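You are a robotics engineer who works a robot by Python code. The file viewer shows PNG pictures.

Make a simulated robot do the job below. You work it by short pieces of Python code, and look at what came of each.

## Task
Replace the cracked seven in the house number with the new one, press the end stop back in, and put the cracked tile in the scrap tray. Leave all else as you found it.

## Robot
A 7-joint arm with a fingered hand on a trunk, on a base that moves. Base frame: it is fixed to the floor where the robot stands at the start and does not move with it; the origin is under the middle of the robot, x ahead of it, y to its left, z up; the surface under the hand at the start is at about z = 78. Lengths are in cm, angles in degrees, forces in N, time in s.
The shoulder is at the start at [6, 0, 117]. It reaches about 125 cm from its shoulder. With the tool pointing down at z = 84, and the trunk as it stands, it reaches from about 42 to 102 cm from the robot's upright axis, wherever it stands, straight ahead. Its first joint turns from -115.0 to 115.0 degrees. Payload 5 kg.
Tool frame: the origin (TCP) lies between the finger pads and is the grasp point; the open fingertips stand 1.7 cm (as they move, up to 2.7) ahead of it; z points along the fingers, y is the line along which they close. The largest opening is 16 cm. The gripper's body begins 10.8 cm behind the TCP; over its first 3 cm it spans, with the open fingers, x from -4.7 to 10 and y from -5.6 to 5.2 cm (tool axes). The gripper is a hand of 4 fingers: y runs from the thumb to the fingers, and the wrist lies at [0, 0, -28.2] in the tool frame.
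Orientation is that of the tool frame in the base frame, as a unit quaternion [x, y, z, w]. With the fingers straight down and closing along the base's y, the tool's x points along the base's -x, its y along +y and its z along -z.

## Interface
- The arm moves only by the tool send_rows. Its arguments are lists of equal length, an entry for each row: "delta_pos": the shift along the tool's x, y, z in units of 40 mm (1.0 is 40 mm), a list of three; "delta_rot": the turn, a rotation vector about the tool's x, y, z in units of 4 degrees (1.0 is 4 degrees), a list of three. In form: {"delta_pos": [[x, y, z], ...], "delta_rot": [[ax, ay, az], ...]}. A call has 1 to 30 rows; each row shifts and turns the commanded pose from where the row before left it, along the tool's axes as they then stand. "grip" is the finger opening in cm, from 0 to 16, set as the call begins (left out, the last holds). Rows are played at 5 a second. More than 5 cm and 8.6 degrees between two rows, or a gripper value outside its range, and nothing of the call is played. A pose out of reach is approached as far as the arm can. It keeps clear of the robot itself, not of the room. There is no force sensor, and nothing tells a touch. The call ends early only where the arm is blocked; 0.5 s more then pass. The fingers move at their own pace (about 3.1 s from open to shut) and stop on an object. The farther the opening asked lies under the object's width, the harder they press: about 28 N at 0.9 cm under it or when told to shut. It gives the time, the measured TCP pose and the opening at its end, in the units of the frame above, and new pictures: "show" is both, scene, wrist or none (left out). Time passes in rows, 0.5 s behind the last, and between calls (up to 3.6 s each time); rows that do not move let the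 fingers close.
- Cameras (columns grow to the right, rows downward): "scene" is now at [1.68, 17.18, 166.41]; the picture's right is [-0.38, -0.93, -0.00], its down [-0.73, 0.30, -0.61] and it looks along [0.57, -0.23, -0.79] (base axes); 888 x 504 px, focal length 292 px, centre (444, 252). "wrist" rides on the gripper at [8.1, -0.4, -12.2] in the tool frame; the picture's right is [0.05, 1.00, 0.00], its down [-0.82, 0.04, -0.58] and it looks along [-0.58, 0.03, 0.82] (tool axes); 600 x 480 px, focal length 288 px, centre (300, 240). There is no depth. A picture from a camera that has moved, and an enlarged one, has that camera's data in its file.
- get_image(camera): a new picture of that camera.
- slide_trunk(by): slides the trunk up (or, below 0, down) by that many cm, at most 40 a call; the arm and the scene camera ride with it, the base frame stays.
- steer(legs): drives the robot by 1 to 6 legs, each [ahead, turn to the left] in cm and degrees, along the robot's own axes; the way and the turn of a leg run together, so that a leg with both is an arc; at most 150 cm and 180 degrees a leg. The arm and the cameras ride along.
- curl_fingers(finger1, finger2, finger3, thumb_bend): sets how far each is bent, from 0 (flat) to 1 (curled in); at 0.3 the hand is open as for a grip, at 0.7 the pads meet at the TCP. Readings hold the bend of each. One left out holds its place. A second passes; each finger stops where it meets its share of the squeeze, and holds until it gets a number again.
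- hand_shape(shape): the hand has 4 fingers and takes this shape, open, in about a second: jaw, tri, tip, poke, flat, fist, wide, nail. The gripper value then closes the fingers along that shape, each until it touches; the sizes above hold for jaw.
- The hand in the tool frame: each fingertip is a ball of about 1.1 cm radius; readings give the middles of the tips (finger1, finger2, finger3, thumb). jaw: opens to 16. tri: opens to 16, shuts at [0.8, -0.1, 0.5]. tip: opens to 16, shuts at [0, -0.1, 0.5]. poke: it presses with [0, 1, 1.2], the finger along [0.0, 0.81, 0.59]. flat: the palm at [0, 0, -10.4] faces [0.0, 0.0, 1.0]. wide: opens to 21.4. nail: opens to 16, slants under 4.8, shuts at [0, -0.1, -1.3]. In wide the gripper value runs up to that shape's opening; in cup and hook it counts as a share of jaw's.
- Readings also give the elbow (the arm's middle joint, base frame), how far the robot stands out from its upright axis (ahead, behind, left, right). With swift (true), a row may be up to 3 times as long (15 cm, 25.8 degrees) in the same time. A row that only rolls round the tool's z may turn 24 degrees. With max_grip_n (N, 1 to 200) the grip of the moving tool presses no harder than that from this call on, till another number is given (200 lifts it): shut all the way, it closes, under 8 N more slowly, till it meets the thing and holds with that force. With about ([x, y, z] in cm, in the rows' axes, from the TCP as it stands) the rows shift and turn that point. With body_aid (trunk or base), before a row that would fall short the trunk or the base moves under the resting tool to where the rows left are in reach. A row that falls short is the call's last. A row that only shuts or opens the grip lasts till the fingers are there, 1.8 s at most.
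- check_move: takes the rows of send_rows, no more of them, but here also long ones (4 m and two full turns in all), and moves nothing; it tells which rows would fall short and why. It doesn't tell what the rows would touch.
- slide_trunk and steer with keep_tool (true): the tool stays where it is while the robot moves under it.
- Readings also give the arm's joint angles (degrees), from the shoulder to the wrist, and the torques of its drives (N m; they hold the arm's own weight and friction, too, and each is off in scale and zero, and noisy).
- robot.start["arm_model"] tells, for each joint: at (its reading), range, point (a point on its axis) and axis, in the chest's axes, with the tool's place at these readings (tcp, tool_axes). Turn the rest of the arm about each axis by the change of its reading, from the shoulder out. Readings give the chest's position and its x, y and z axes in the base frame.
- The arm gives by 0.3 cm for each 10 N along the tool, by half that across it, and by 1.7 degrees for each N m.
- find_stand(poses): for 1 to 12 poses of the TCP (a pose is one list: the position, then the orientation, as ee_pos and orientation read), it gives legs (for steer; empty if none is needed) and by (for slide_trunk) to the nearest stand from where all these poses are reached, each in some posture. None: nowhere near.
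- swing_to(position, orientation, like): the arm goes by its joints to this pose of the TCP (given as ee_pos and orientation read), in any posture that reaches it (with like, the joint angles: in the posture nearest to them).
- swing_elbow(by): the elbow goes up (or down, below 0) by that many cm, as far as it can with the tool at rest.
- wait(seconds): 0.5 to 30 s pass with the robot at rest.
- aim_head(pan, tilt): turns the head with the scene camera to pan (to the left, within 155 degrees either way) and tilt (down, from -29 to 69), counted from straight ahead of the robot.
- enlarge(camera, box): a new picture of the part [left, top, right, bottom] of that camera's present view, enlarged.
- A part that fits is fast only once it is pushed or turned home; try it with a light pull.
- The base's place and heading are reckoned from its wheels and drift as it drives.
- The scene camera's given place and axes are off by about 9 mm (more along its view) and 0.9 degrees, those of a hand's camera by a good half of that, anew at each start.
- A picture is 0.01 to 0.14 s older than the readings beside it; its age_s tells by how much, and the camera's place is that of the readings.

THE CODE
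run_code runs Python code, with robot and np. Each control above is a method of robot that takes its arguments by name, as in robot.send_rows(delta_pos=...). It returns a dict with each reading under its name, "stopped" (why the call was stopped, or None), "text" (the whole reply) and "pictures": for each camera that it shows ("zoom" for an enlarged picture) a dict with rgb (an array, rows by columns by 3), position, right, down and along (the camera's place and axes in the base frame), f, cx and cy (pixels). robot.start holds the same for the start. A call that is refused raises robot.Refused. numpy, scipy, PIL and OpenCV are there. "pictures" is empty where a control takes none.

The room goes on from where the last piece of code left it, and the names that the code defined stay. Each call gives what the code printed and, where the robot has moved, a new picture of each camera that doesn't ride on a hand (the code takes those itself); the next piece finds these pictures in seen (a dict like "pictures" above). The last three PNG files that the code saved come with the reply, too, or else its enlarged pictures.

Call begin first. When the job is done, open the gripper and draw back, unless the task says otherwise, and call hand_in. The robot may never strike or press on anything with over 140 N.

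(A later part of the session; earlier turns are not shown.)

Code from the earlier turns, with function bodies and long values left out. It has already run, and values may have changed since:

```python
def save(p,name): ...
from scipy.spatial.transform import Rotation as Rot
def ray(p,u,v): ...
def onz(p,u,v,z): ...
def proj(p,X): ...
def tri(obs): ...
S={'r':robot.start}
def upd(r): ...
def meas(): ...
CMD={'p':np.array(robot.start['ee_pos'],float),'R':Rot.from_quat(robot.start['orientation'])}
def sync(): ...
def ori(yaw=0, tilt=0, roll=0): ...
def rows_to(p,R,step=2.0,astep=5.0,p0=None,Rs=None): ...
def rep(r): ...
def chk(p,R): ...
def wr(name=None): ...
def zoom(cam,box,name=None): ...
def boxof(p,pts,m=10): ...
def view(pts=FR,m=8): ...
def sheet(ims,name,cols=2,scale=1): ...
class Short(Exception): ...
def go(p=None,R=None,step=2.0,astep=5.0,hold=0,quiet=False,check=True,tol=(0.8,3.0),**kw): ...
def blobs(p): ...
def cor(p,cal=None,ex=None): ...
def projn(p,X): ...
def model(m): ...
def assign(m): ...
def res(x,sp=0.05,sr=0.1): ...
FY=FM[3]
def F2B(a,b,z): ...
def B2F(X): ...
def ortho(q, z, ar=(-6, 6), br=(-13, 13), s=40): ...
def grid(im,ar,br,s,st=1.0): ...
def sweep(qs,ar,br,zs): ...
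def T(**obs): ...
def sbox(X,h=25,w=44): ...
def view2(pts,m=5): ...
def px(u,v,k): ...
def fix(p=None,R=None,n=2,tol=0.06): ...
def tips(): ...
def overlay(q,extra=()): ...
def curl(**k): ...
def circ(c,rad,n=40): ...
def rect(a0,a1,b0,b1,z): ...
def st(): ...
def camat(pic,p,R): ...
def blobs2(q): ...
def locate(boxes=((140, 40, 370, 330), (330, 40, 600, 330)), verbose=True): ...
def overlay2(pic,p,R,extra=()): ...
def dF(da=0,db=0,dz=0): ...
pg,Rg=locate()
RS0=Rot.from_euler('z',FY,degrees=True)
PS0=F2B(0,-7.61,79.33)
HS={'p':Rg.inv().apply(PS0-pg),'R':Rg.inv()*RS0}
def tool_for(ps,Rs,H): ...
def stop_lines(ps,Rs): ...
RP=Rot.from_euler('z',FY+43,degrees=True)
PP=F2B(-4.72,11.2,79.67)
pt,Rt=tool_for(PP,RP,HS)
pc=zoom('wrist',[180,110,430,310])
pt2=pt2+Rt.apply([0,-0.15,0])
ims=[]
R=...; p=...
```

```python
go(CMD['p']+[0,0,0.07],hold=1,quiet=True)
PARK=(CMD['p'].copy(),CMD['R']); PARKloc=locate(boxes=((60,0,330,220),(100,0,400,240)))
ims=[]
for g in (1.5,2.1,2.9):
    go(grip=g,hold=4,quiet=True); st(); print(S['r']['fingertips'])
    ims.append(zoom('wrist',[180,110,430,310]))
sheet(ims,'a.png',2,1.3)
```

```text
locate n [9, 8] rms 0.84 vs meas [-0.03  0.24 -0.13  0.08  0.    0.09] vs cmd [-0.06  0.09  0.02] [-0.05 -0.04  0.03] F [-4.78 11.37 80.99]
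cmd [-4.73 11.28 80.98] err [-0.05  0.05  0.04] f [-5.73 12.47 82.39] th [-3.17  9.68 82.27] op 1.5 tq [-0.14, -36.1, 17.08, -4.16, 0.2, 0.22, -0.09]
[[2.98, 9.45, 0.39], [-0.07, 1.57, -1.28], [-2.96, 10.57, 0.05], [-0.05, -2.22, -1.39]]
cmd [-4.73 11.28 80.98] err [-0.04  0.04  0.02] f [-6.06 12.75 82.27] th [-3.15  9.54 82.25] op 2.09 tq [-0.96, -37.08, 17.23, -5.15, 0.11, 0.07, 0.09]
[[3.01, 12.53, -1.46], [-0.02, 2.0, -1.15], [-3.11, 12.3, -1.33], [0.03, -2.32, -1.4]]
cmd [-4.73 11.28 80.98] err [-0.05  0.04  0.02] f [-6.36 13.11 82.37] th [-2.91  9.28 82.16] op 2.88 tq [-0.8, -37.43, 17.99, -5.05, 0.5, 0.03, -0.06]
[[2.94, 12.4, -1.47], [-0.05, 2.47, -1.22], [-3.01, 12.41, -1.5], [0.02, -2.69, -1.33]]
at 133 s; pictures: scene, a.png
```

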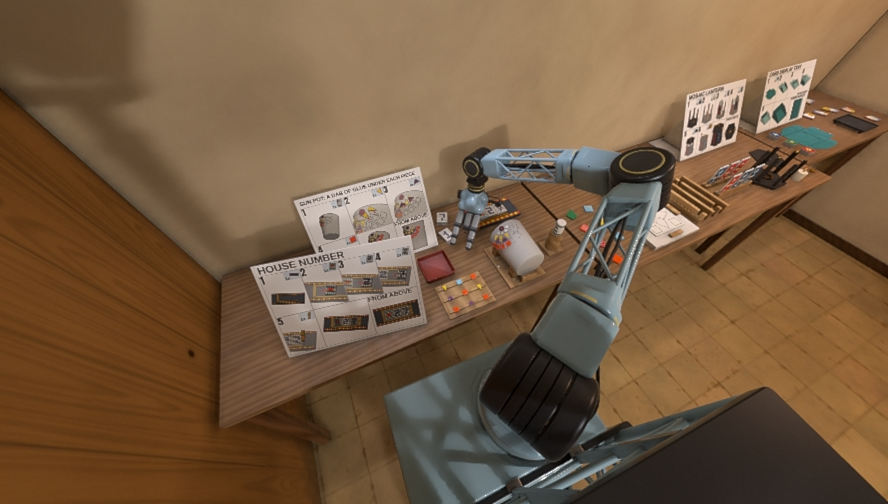

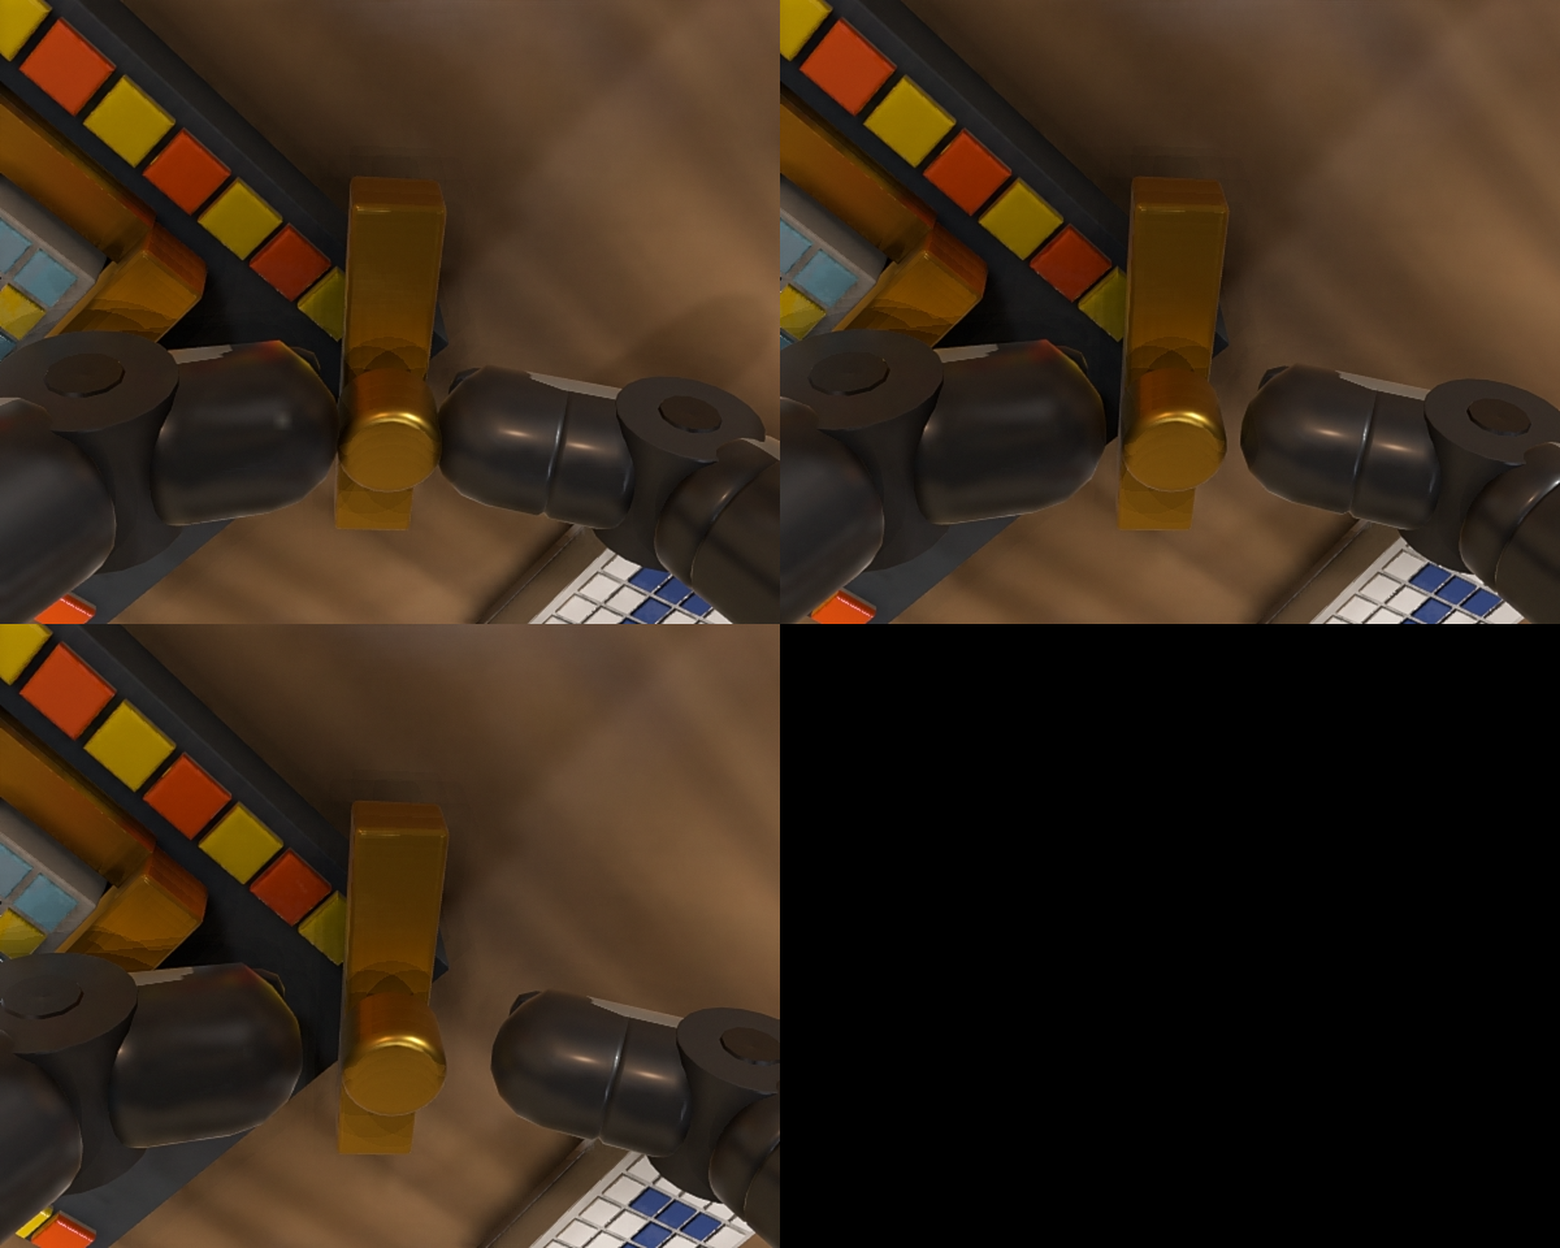

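```python
go(CMD['p']+[0,0,3],step=0.6,quiet=True); go(CMD['p']+[0,0,7],step=2)
go(F2B(0,-4.5,91),ori(FY),step=2.5,astep=7,hold=1)
r=upd(robot.hand_shape(shape='poke')); r=upd(robot.wait(seconds=2)); print(r['fingertips'],r['bend'])
wr('a.png')
zoom('scene',sbox(CMD['p']+[0,4,1],38,66),'b.png')
```

```text
t 135.8 pos [ 70.91 -22.7   90.85] err [ 0.03 -0.06 -0.13] rerr [-0.14 -0.04 -0.06] open 2.88 stop None
t 137.7 pos [ 76.03 -38.25  91.12] err [-0.18 -0.02  0.12] rerr [-0.12  0.34 -0.15] open 2.89 stop None
[[3.01, 1.43, -3.91], [0.0, 1.45, -3.89], [-2.95, 1.47, -3.88], [-0.03, 0.07, 0.41]] [0.81, 0.8, 0.81, 0.35]
at 141 s; pictures: scene, a.png, b.png
```

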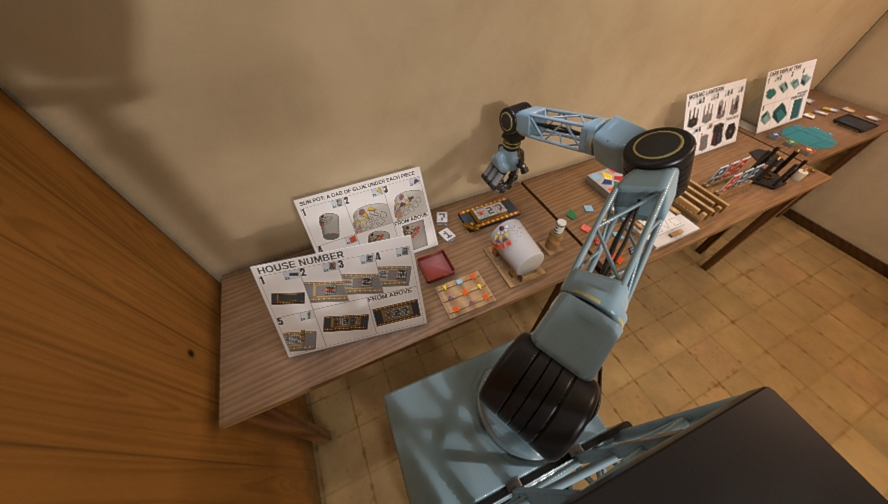

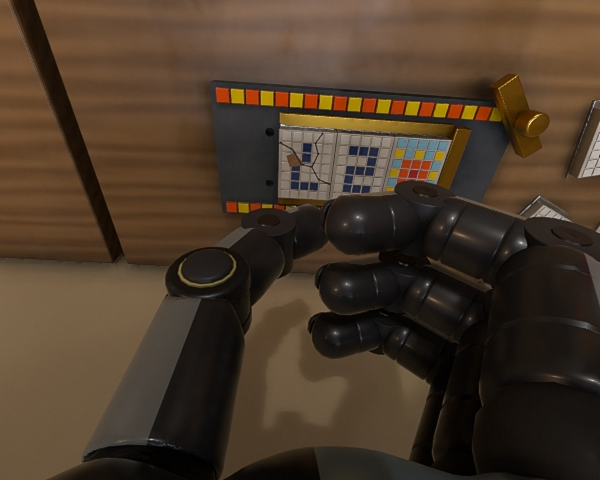

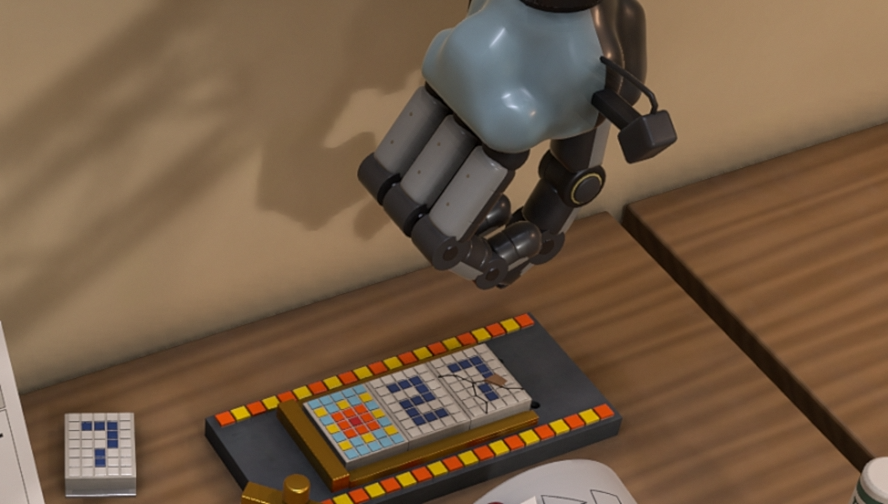

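```python
r=upd(robot.hand_shape(shape='tip')); r=upd(robot.wait(seconds=2)); print(r['fingertips'])
curl(finger1=0.02,finger2=0.02,finger3=0.02,thumb_bend=0.15); r=upd(robot.wait(seconds=1)); print(r['fingertips'])
RD=ori(FY,0,5)
th=np.array(r['fingertips'][3])
tgt=F2B(0,-4.2,85)
go(tgt-RD.apply(th),RD,step=2,hold=2)
p,R=locate(boxes=((0,40,300,280),(200,40,500,280))); print([B2F(t) for t in R.apply(np.array(S['r']['fingertips']))+p])
sheet([overlay2(zoom('wrist',[0,100,250,300]),p,R),wr()],'a.png',2,1.3)
zoom('scene',sbox(CMD['p']+[0,0,1],38,66),'b.png')
```

```text
[[3.01, 12.36, -1.51], [-0.07, 9.05, 0.6], [-3.05, 12.37, -1.47], [-0.04, -9.32, 0.39]]
21.68 [0.02, 0.06, 0.02, 0.26] [[3.01, 12.36, -1.51], [0.05, 11.95, -1.11], [-3.05, 12.37, -1.47], [0.01, -10.63, -0.33]]
[[3.01, 12.36, -1.51], [0.08, 12.34, -1.37], [-3.05, 12.37, -1.47], [0.01, -10.63, -0.33]]
t 148.1 pos [ 75.91 -27.21  85.66] err [0.11 0.1  0.06] rerr [0.04 0.12 0.2 ] open 21.75 stop None
locate n [24, 19] rms 0.61 vs meas [-0.01 -0.03 -0.11  0.04  0.01  0.05] vs cmd [ 0.1   0.08 -0.05] [0.08 0.13 0.25] F [ 0.11  6.49 85.55]
[array([-2.95, 18.66, 88.15]), array([-0.02, 18.66, 88.  ]), array([ 3.11, 18.7 , 88.1 ]), array([ 0.15, -4.12, 84.93])]
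at 148 s; pictures: scene, a.png, b.png
```

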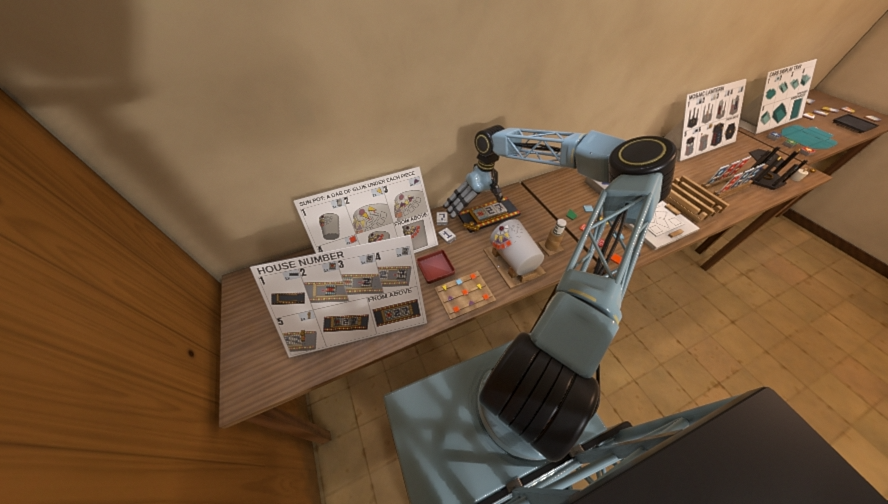

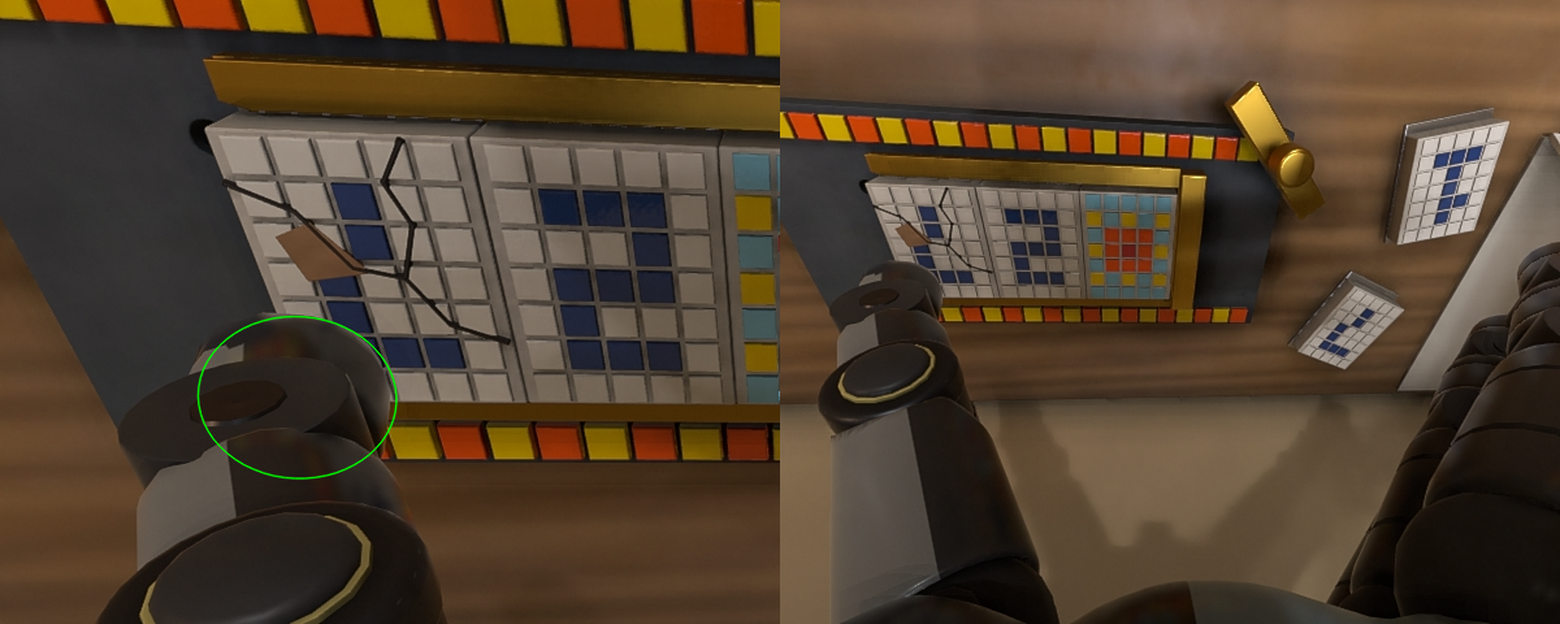

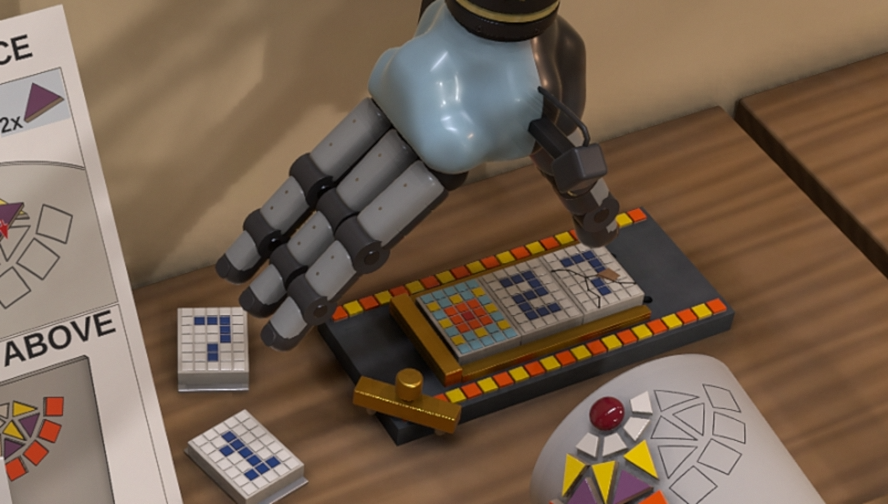

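```python
LB=((0,40,300,280),(200,40,500,280))
go(CMD['p']+dF(-0.12,-0.1,-2.2),step=0.7,hold=1,quiet=True); st()
for dz in (-0.25,-0.15,-0.15,-0.15,-0.15,-0.15):
    go(CMD['p']+[0,0,dz],hold=1,quiet=True); st()
    p,R=locate(boxes=LB); t=(R.apply(np.array(S['r']['fingertips']))+p)[3]
    gap=t[2]-(CMD['R'].apply(th)+CMD['p'])[2]; print(B2F(t),'lag',gap,S['r']['fingertips'][3])
    if gap>0.12: break
zoom('wrist',[0,100,250,300],'a.png')
```

```text
cmd [-0.11  6.32 83.4 ] err [ 0.11 -0.03  0.12] f [-0.12 18.45 85.99] th [ 0.03 -4.33 82.89] op 21.75 tq [-0.52, -39.93, 15.94, -5.02, 0.35, 0.04, 0.15]
cmd [-0.11  6.32 83.15] err [-0.01 -0.15  0.04] f [-0.24 18.34 85.64] th [-0.1  -4.45 82.58] op 21.75 tq [-0.75, -39.83, 17.65, -5.72, 0.51, -0.03, 0.04]
locate n [19, 13] rms 1.07 vs meas [ 0.05  0.17 -0.11 -0.12 -0.08  0.08] vs cmd [ 0.04  0.02 -0.07] [-0.08  0.05  0.28] F [-0.07  6.34 83.08]
[-0.03 -4.28 82.5 ] lag -0.05281880129773242 [0.01, -10.63, -0.33]
cmd [-0.11  6.32 83.  ] err [ 0.05 -0.04  0.07] f [-0.18 18.45 85.52] th [-0.03 -4.34 82.46] op 21.75 tq [-0.7, -38.18, 16.39, -5.87, 0.32, -0.08, 0.14]
locate n [19, 13] rms 1.15 vs meas [ 0.    0.06 -0.15 -0.13 -0.02  0.08] vs cmd [ 0.06  0.02 -0.08] [-0.09  0.11  0.29] F [-0.05  6.33 82.92]
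[-0.01 -4.29 82.33] lag -0.06636167271575744 [0.01, -10.63, -0.33]
cmd [-0.11  6.32 82.85] err [-0.05 -0.11  0.1 ] f [-0.28 18.38 85.4 ] th [-0.13 -4.41 82.34] op 21.75 tq [-0.36, -40.71, 16.19, -4.74, 0.46, -0.04, 0.01]
locate n [18, 13] rms 1.09 vs meas [ 0.12  0.1  -0.16 -0.11 -0.02  0.07] vs cmd [ 0.08 -0.01 -0.06] [-0.07  0.1   0.28] F [-0.03  6.3  82.79]
[ 0.01 -4.32 82.21] lag -0.04433204598633722 [0.01, -10.63, -0.33]
cmd [-0.11  6.32 82.7 ] err [-0.07 -0.06  0.02] f [-0.3  18.44 85.15] th [-0.19 -4.31 82.21] op 21.72 tq [0.06, -38.88, 17.77, -6.14, 0.78, 0.17, 0.09]
locate n [19, 13] rms 1.21 vs meas [ 0.04  0.05 -0.05 -0.04 -0.03  0.14] vs cmd [-0.02 -0.01 -0.03] [-0.12  0.09  0.35] F [-0.13  6.31 82.67]
[-0.12 -4.26 82.17] lag 0.06568085735497675 [0.05, -10.57, -0.4]
cmd [-0.11  6.32 82.55] err [0.02 0.09 0.14] f [-0.18 18.6  85.04] th [-0.08 -4.21 82.11] op 21.72 tq [-1.66, -37.99, 15.81, -4.74, 0.29, -0.31, 0.17]
locate n [18, 14] rms 1.13 vs meas [ 0.01 -0.01 -0.1  -0.15 -0.09  0.1 ] vs cmd [0.03 0.07 0.04] [-0.57  0.03  0.18] F [-0.07  6.39 82.59]
[-0.05 -4.23 82.04] lag 0.08934935656522214 [0.01, -10.63, -0.27]
cmd [-0.11  6.32 82.4 ] err [0.17 0.01 0.29] f [-0.03 18.52 84.99] th [ 0.07 -4.3  82.15] op 21.71 tq [-1.52, -36.96, 15.24, -6.04, 0.45, -0.33, -0.03]
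locate n [19, 13] rms 1.09 vs meas [-0.13  0.09 -0.14 -0.1  -0.1   0.04] vs cmd [0.05 0.1  0.15] [-0.74  0.02  0.13] F [-0.06  6.41 82.55]
[-0.05 -4.21 82.03] lag 0.23064680695631523 [0.01, -10.63, -0.27]
at 153 s; pictures: scene, a.png
```

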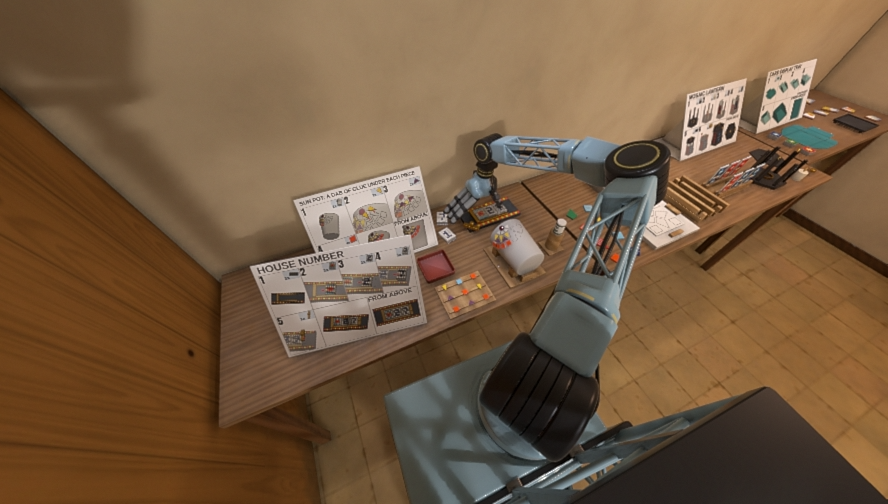

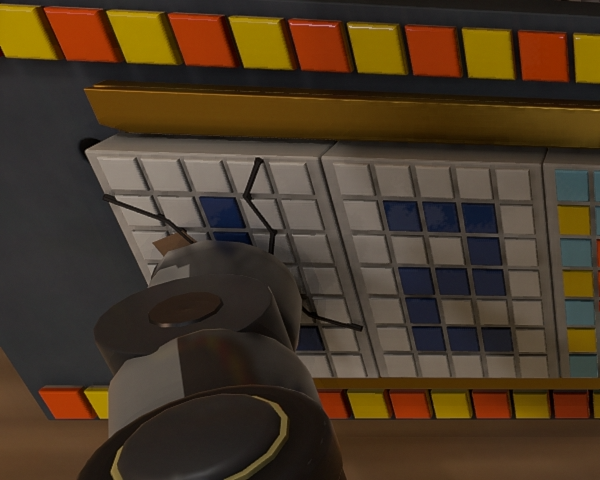

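```python
go(CMD['p']+dF(0,-1,0),step=0.25,hold=1,quiet=True); st()
i1=zoom('wrist',[0,100,250,300])
go(CMD['p']+dF(0,-1.2,0),step=0.25,hold=1,quiet=True); st()
p,R=locate(boxes=LB)
sheet([i1,zoom('wrist',[0,100,250,300])],'a.png',2,1.3)
zoom('scene',sbox(F2B(0,-3,80),20,36),'b.png')
```

```text
cmd [-0.11  5.32 82.4 ] err [0.04 0.2  0.32] f [-0.22 17.72 85.  ] th [ 0.03 -4.91 82.16] op 21.57 tq [-0.18, -37.24, 14.49, -6.22, -0.14, 0.08, 0.09]
cmd [-0.11  4.12 82.4 ] err [-0.05  0.18  0.36] f [-0.3  16.5  85.04] th [-0.06 -6.13 82.2 ] op 21.56 tq [-0.07, -36.48, 13.54, -5.92, 0.06, 0.06, -0.04]
locate n [17, 16] rms 1.13 vs meas [ 0.05 -0.08 -0.15 -0.03  0.09  0.08] vs cmd [-0.    0.1   0.21] [-0.78 -0.04  0.39] F [-0.11  4.22 82.61]
at 156 s; pictures: scene, a.png, b.png
```

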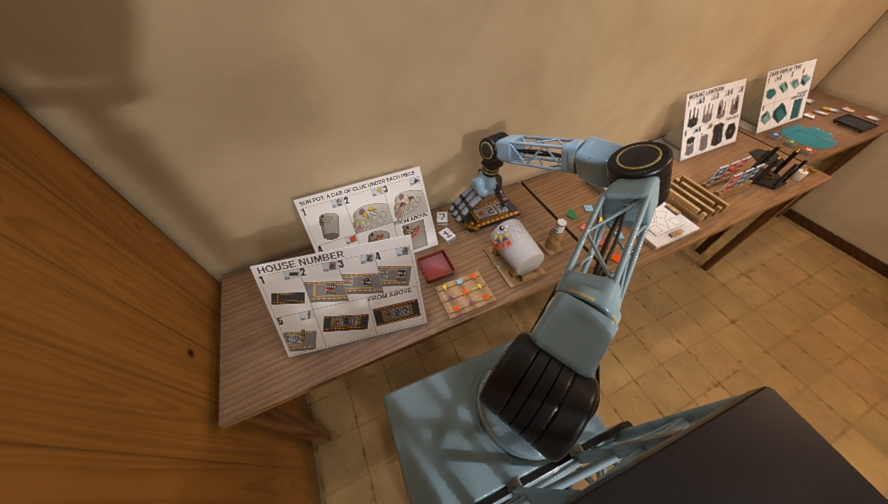

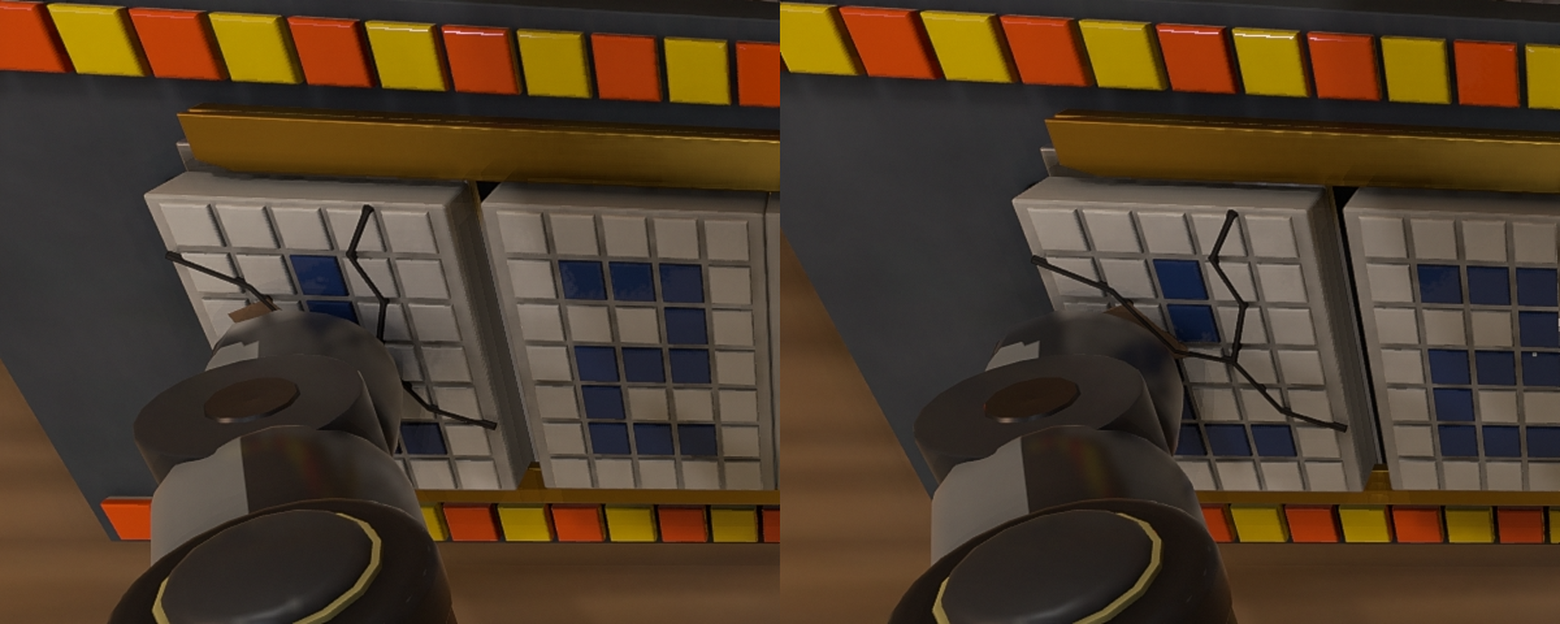

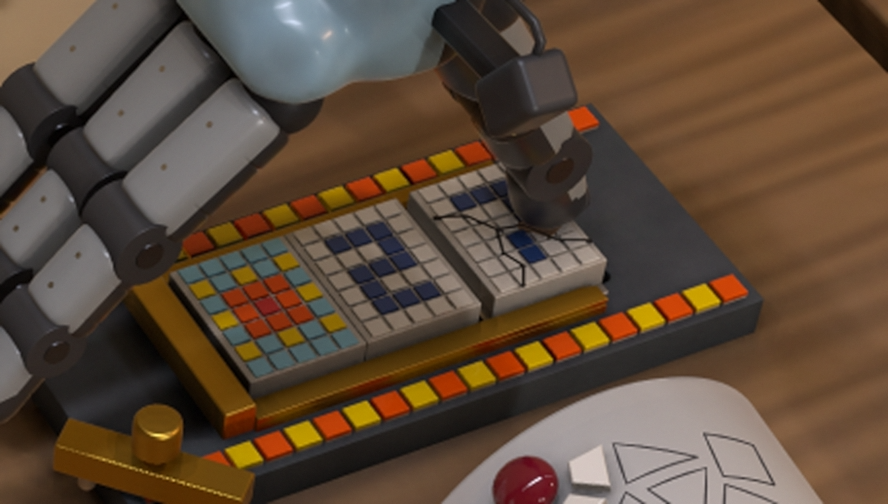

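```python
print(S['r']['fingertips'])
go(CMD['p']+dF(0,0,3),step=0.6,hold=1,quiet=True); st(); print(S['r']['fingertips'])
go(F2B(0,-7,86),step=2,hold=2,quiet=True)
p,R=locate()
pc=zoom('wrist',[230,100,450,276]); q=camat(pc,p,R)
ar=(-5,5);br=(-11,1)
sheet([pc,grid(ortho(q,80.8,ar,br,50),ar,br,50)],'a.png',2,1.5)
```

```text
[[3.01, 12.36, -1.51], [0.08, 12.34, -1.37], [-3.05, 12.37, -1.47], [-0.04, -10.44, -0.21]]
cmd [-0.11  4.12 85.4 ] err [-0.   -0.05  0.06] f [-0.21 16.24 87.89] th [-0.06 -6.35 84.77] op 21.58 tq [-1.9, -39.24, 17.96, -6.31, 0.52, 0.19, -0.05]
[[3.01, 12.36, -1.51], [0.08, 12.34, -1.37], [-3.05, 12.37, -1.47], [-0.04, -10.44, -0.21]]
locate n [25, 38] rms 0.58 vs meas [ 0.08 -0.1  -0.05  0.1  -0.16 -0.04] vs cmd [-0.07 -0.11  0.02] [ 0.14 -0.03  0.16] F [-0.07 -7.11 86.02]
at 159 s; pictures: scene, a.png
```

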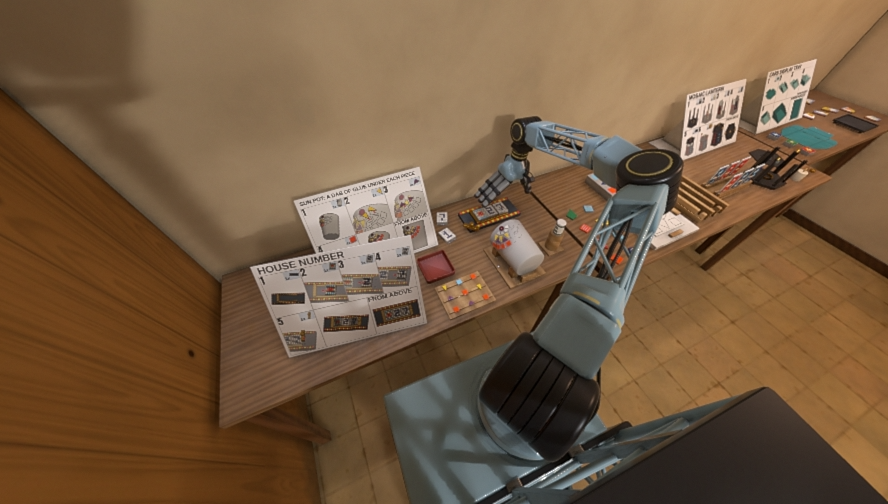

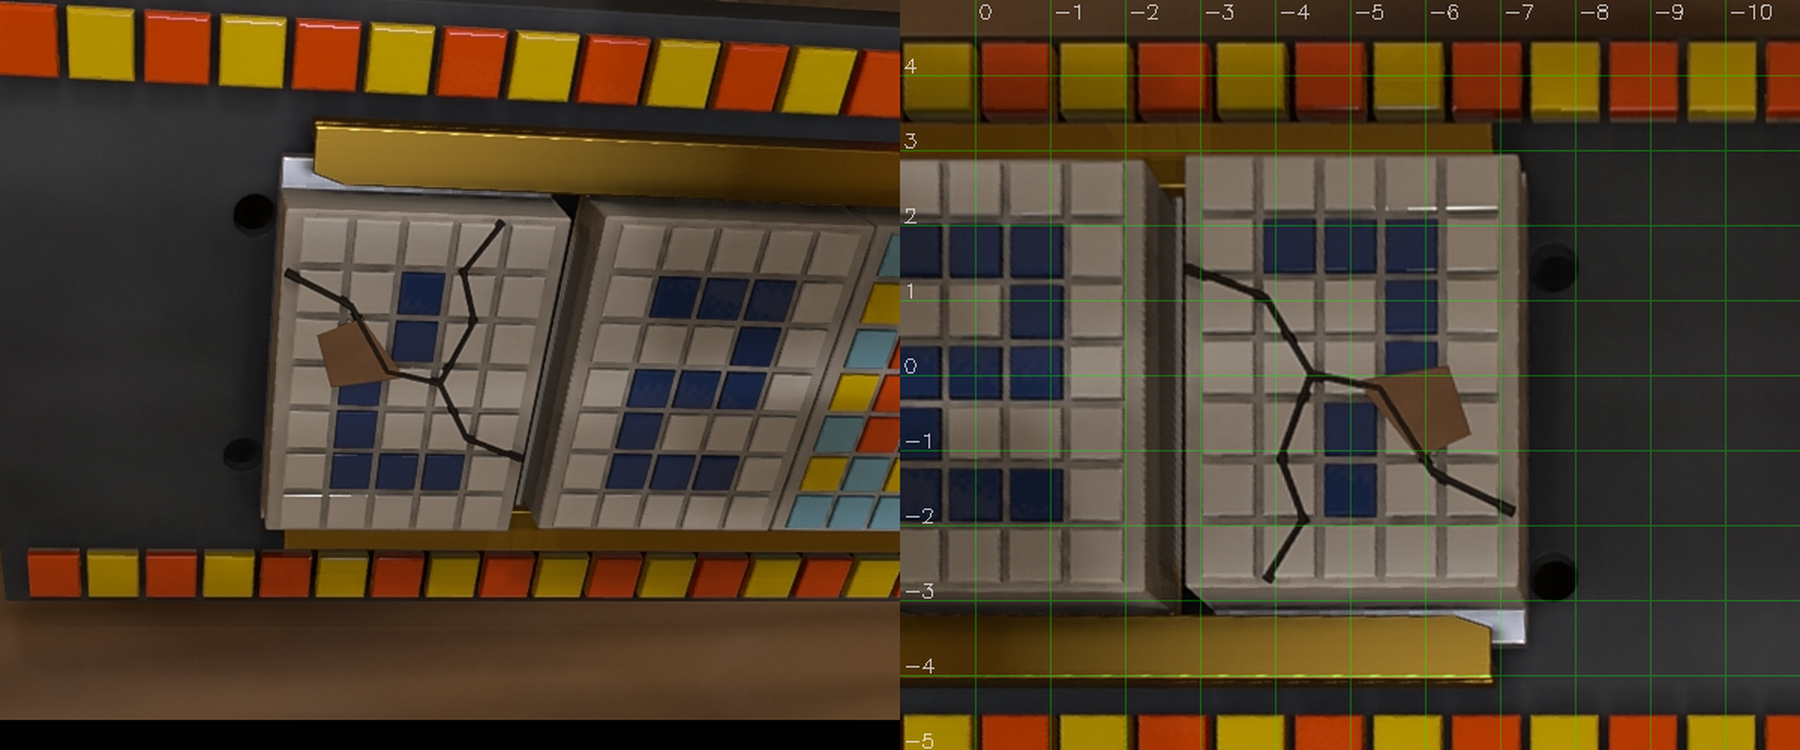

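```python
go(F2B(0,-12,90),step=2,hold=1,quiet=True)
for i in range(4): r=curl(finger1=0.12,finger2=0.88,finger3=0.88,thumb_bend=0.25)
RD=ori(FY,0,-8)
f1=np.array(r['fingertips'][0])
tgt=F2B(0,-3.5,84)
go(tgt-RD.apply(f1)+[0,0,2],RD,step=2); go(tgt-RD.apply(f1),RD,step=1,hold=2)
LB=((300,40,600,280),(150,40,450,280))
p,R=locate(boxes=LB); print([B2F(t) for t in R.apply(np.array(S['r']['fingertips']))+p])
wr('a.png')
zoom('scene',sbox(CMD['p']+[0,5,1],30,52),'b.png')
```

```text
20.06 [0.11, 0.35, 0.35, 0.21] [[3.02, 11.36, -0.6], [-0.04, 7.78, 1.23], [-2.97, 7.76, 1.25], [0.02, -10.0, 0.05]]
20.04 [0.12, 0.6, 0.61, 0.31] [[3.02, 11.36, -0.6], [0.06, 2.51, 1.41], [-2.98, 2.54, 1.27], [-0.05, -9.93, 0.06]]
20.14 [0.12, 0.77, 0.79, 0.25] [[3.02, 11.36, -0.6], [-0.01, -0.68, -0.24], [-3.02, -0.97, -0.48], [-0.08, -10.15, 0.04]]
20.29 [0.12, 0.86, 0.87, 0.27] [[3.02, 11.36, -0.6], [-0.03, -1.72, -2.11], [-2.98, -1.88, -2.42], [0.04, -10.19, 0.03]]
t 166.4 pos [ 79.87 -48.47  87.05] err [ 0.24 -0.04  0.06] rerr [0.08 0.16 0.08] open 20.26 stop None
t 167.3 pos [ 79.78 -48.43  84.94] err [ 0.15  0.   -0.05] rerr [-0.03  0.04  0.08] open 20.34 stop None
locate n [18, 7] rms 0.75 vs meas [-0.04 -0.17  0.1  -0.27 -0.13  0.02] vs cmd [ 0.11 -0.16  0.05] [-0.3  -0.09  0.1 ] F [  3.12 -15.    85.04]
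[array([ 0.07, -3.73, 84.  ]), array([  3.17, -16.55,  88.01]), array([  6.09, -16.47,  88.05]), array([  3.09, -25.23,  86.57])]
at 167 s; pictures: scene, a.png, b.png
```

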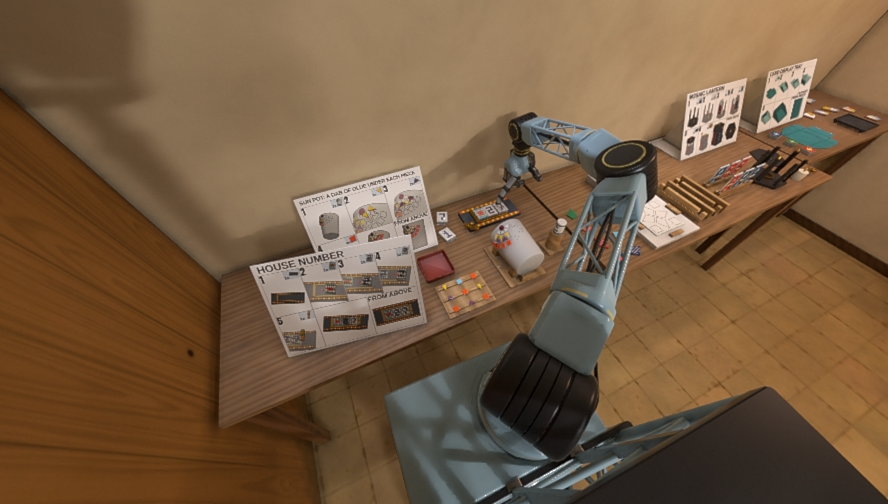

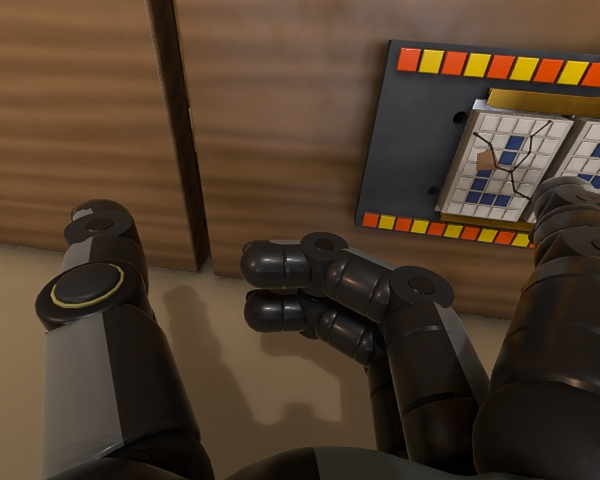

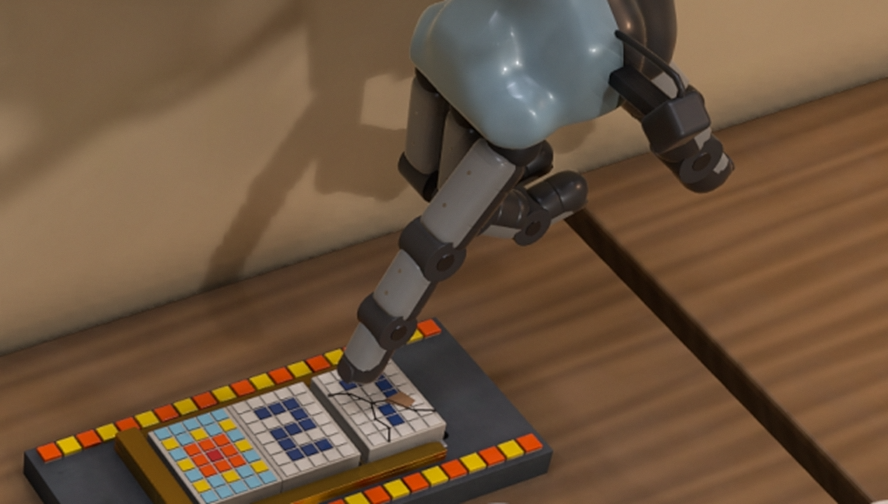

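```python
def ftip(i=0,boxes=None):
    p,R=locate(boxes=boxes or LB,verbose=False); t=(R.apply(np.array(S['r']['fingertips']))+p)[i]
    print('tip',B2F(t),'tool',S['r']['fingertips'][i],'dp',p-CMD['p'],'dr',np.degrees((R*CMD['R'].inv()).as_rotvec()),'tq',S['r']['joint torques'][1:5]); return t,p,R
go(CMD['p']+dF(-0.07,0.25,-1.7),step=0.6,hold=1,quiet=True); ftip()
for dz in (-0.2,-0.15,-0.15,-0.15):
    go(CMD['p']+[0,0,dz],hold=1,quiet=True); ftip()
i0=zoom('wrist',[380,60,600,236])
go(CMD['p']+dF(0,-1,0),step=0.25,hold=1,quiet=True); ftip()
i1=zoom('wrist',[380,60,600,236])
sheet([i0,i1],'a.png',2,1.3)
zoom('scene',sbox(F2B(0,-3,80),20,36),'b.png')
```

```text
tip [-0.   -3.59 82.21] tool [3.03, 11.31, -0.6] dp [ 0.09 -0.28 -0.09] dr [-0.01 -0.11 -0.  ] tq [-45.52, 13.92, -7.65, 0.01]
tip [ 0.04 -3.54 82.09] tool [3.03, 11.31, -0.6] dp [ 0.13 -0.23 -0.01] dr [-0.02 -0.12  0.  ] tq [-45.56, 14.6, -7.83, -0.1]
tip [ 0.06 -3.52 82.  ] tool [3.03, 11.31, -0.6] dp [ 0.15 -0.21  0.  ] dr [ 0.21 -0.02  0.03] tq [-45.33, 14.27, -7.27, -0.22]
tip [ 0.06 -3.5  81.94] tool [3.03, 11.31, -0.6] dp [ 0.15 -0.2   0.05] dr [0.37 0.05 0.03] tq [-44.09, 13.47, -7.25, -0.34]
tip [ 0.07 -3.49 81.92] tool [3.03, 11.31, -0.6] dp [ 0.17 -0.19  0.15] dr [0.53 0.18 0.07] tq [-42.64, 13.99, -7.02, -0.2]
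tip [-0.02 -3.89 82.06] tool [3.02, 11.83, -1.01] dp [ 0.08 -0.15  0.09] dr [-0.14  0.06  0.09] tq [-46.28, 13.23, -7.81, -0.27]
at 172 s; pictures: scene, a.png, b.png
```

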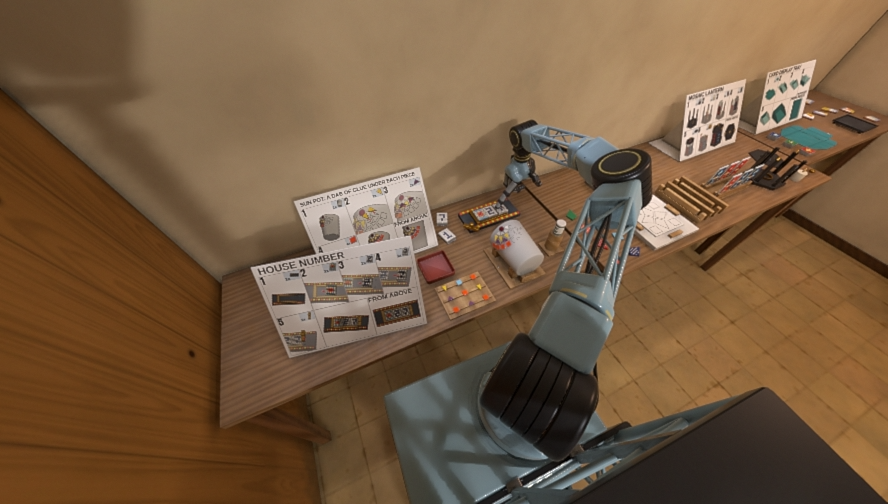

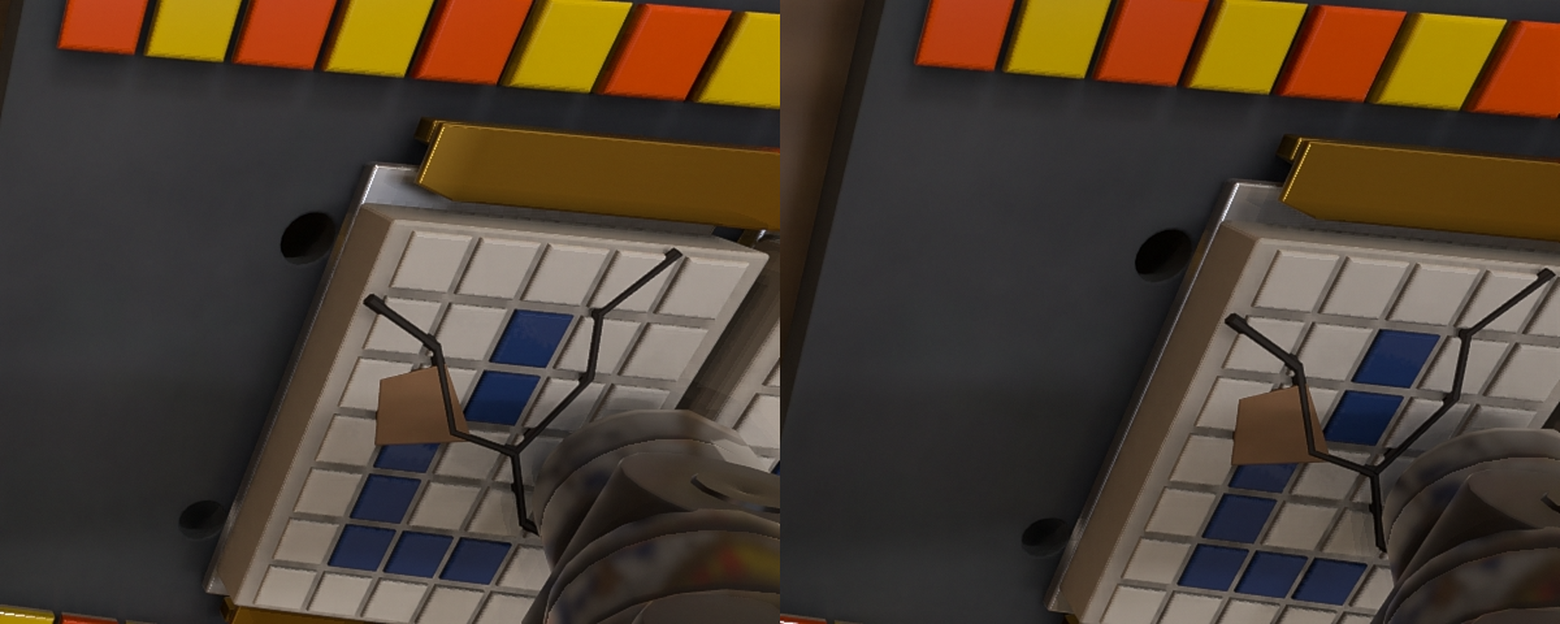

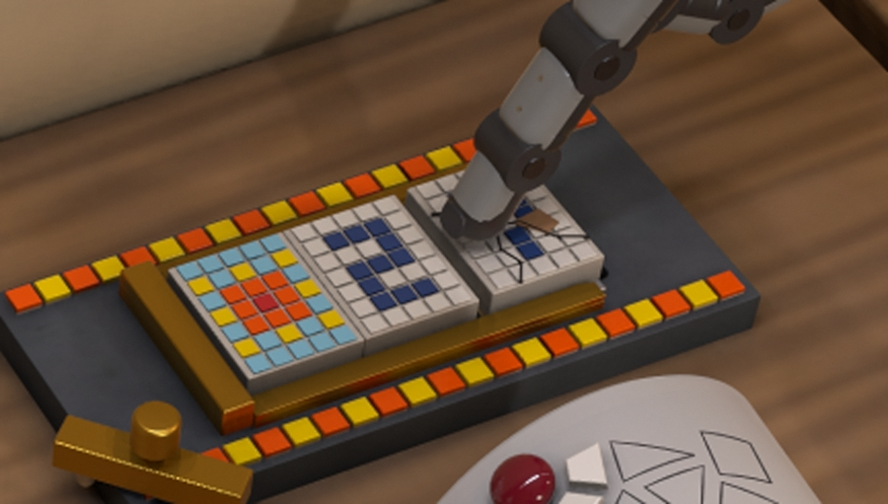

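```python
go(CMD['p']+dF(0,0,1.0),step=0.5,quiet=True)
curl(finger1=0.0); r=upd(robot.wait(seconds=0.5))
t,p,R=ftip()
d=F2B(0,-2.75,82.3)-t
go(CMD['p']+[d[0],d[1],0],step=0.5,quiet=True); go(CMD['p']+[0,0,d[2]],step=0.5,hold=1,quiet=True); ftip()
for dz in (-0.3,-0.25,-0.2):
    go(CMD['p']+[0,0,dz],hold=1,quiet=True); ftip()
i0=zoom('wrist',[380,60,600,236])
go(CMD['p']+dF(0,-1,0),step=0.25,hold=1,quiet=True); ftip()
i1=zoom('wrist',[380,60,600,236])
sheet([i0,i1],'a.png',2,1.3)
zoom('scene',sbox(F2B(0,-3,80),20,36),'b.png')
```

```text
21.62 [0.0, 0.88, 0.88, 0.3] [[2.98, 12.61, -1.59], [-0.05, -1.96, -2.72], [-2.97, -1.89, -2.76], [0.05, -10.34, -0.04]]
tip [ 0.05 -3.06 83.45] tool [2.98, 12.61, -1.59] dp [ 0.11 -0.18  0.05] dr [-0.26  0.03  0.08] tq [-45.5, 13.74, -7.58, -0.12]
tip [ 0.02 -2.82 82.33] tool [2.98, 12.61, -1.59] dp [ 0.14 -0.25  0.07] dr [-0.23  0.01  0.12] tq [-45.89, 14.49, -7.65, -0.12]
tip [ 0.02 -2.83 82.01] tool [2.98, 12.61, -1.59] dp [ 0.14 -0.25  0.05] dr [-0.27  0.01  0.13] tq [-45.61, 13.92, -7.6, -0.33]
tip [-0.02 -2.72 82.  ] tool [3.03, 12.72, -1.72] dp [ 0.14 -0.27  0.09] dr [ 0.14 -0.05  0.06] tq [-44.44, 14.24, -7.27, -0.12]
tip [ 0.07 -2.71 82.02] tool [2.94, 12.68, -1.84] dp [ 0.14 -0.24  0.15] dr [0.29 0.09 0.07] tq [-44.33, 12.85, -6.76, -0.39]
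tip [-0.07 -3.24 82.16] tool [3.04, 13.14, -2.15] dp [ 0.11 -0.27  0.11] dr [-0.03  0.18  0.11] tq [-45.9, 12.51, -6.88, -0.23]
at 180 s; pictures: scene, a.png, b.png
```

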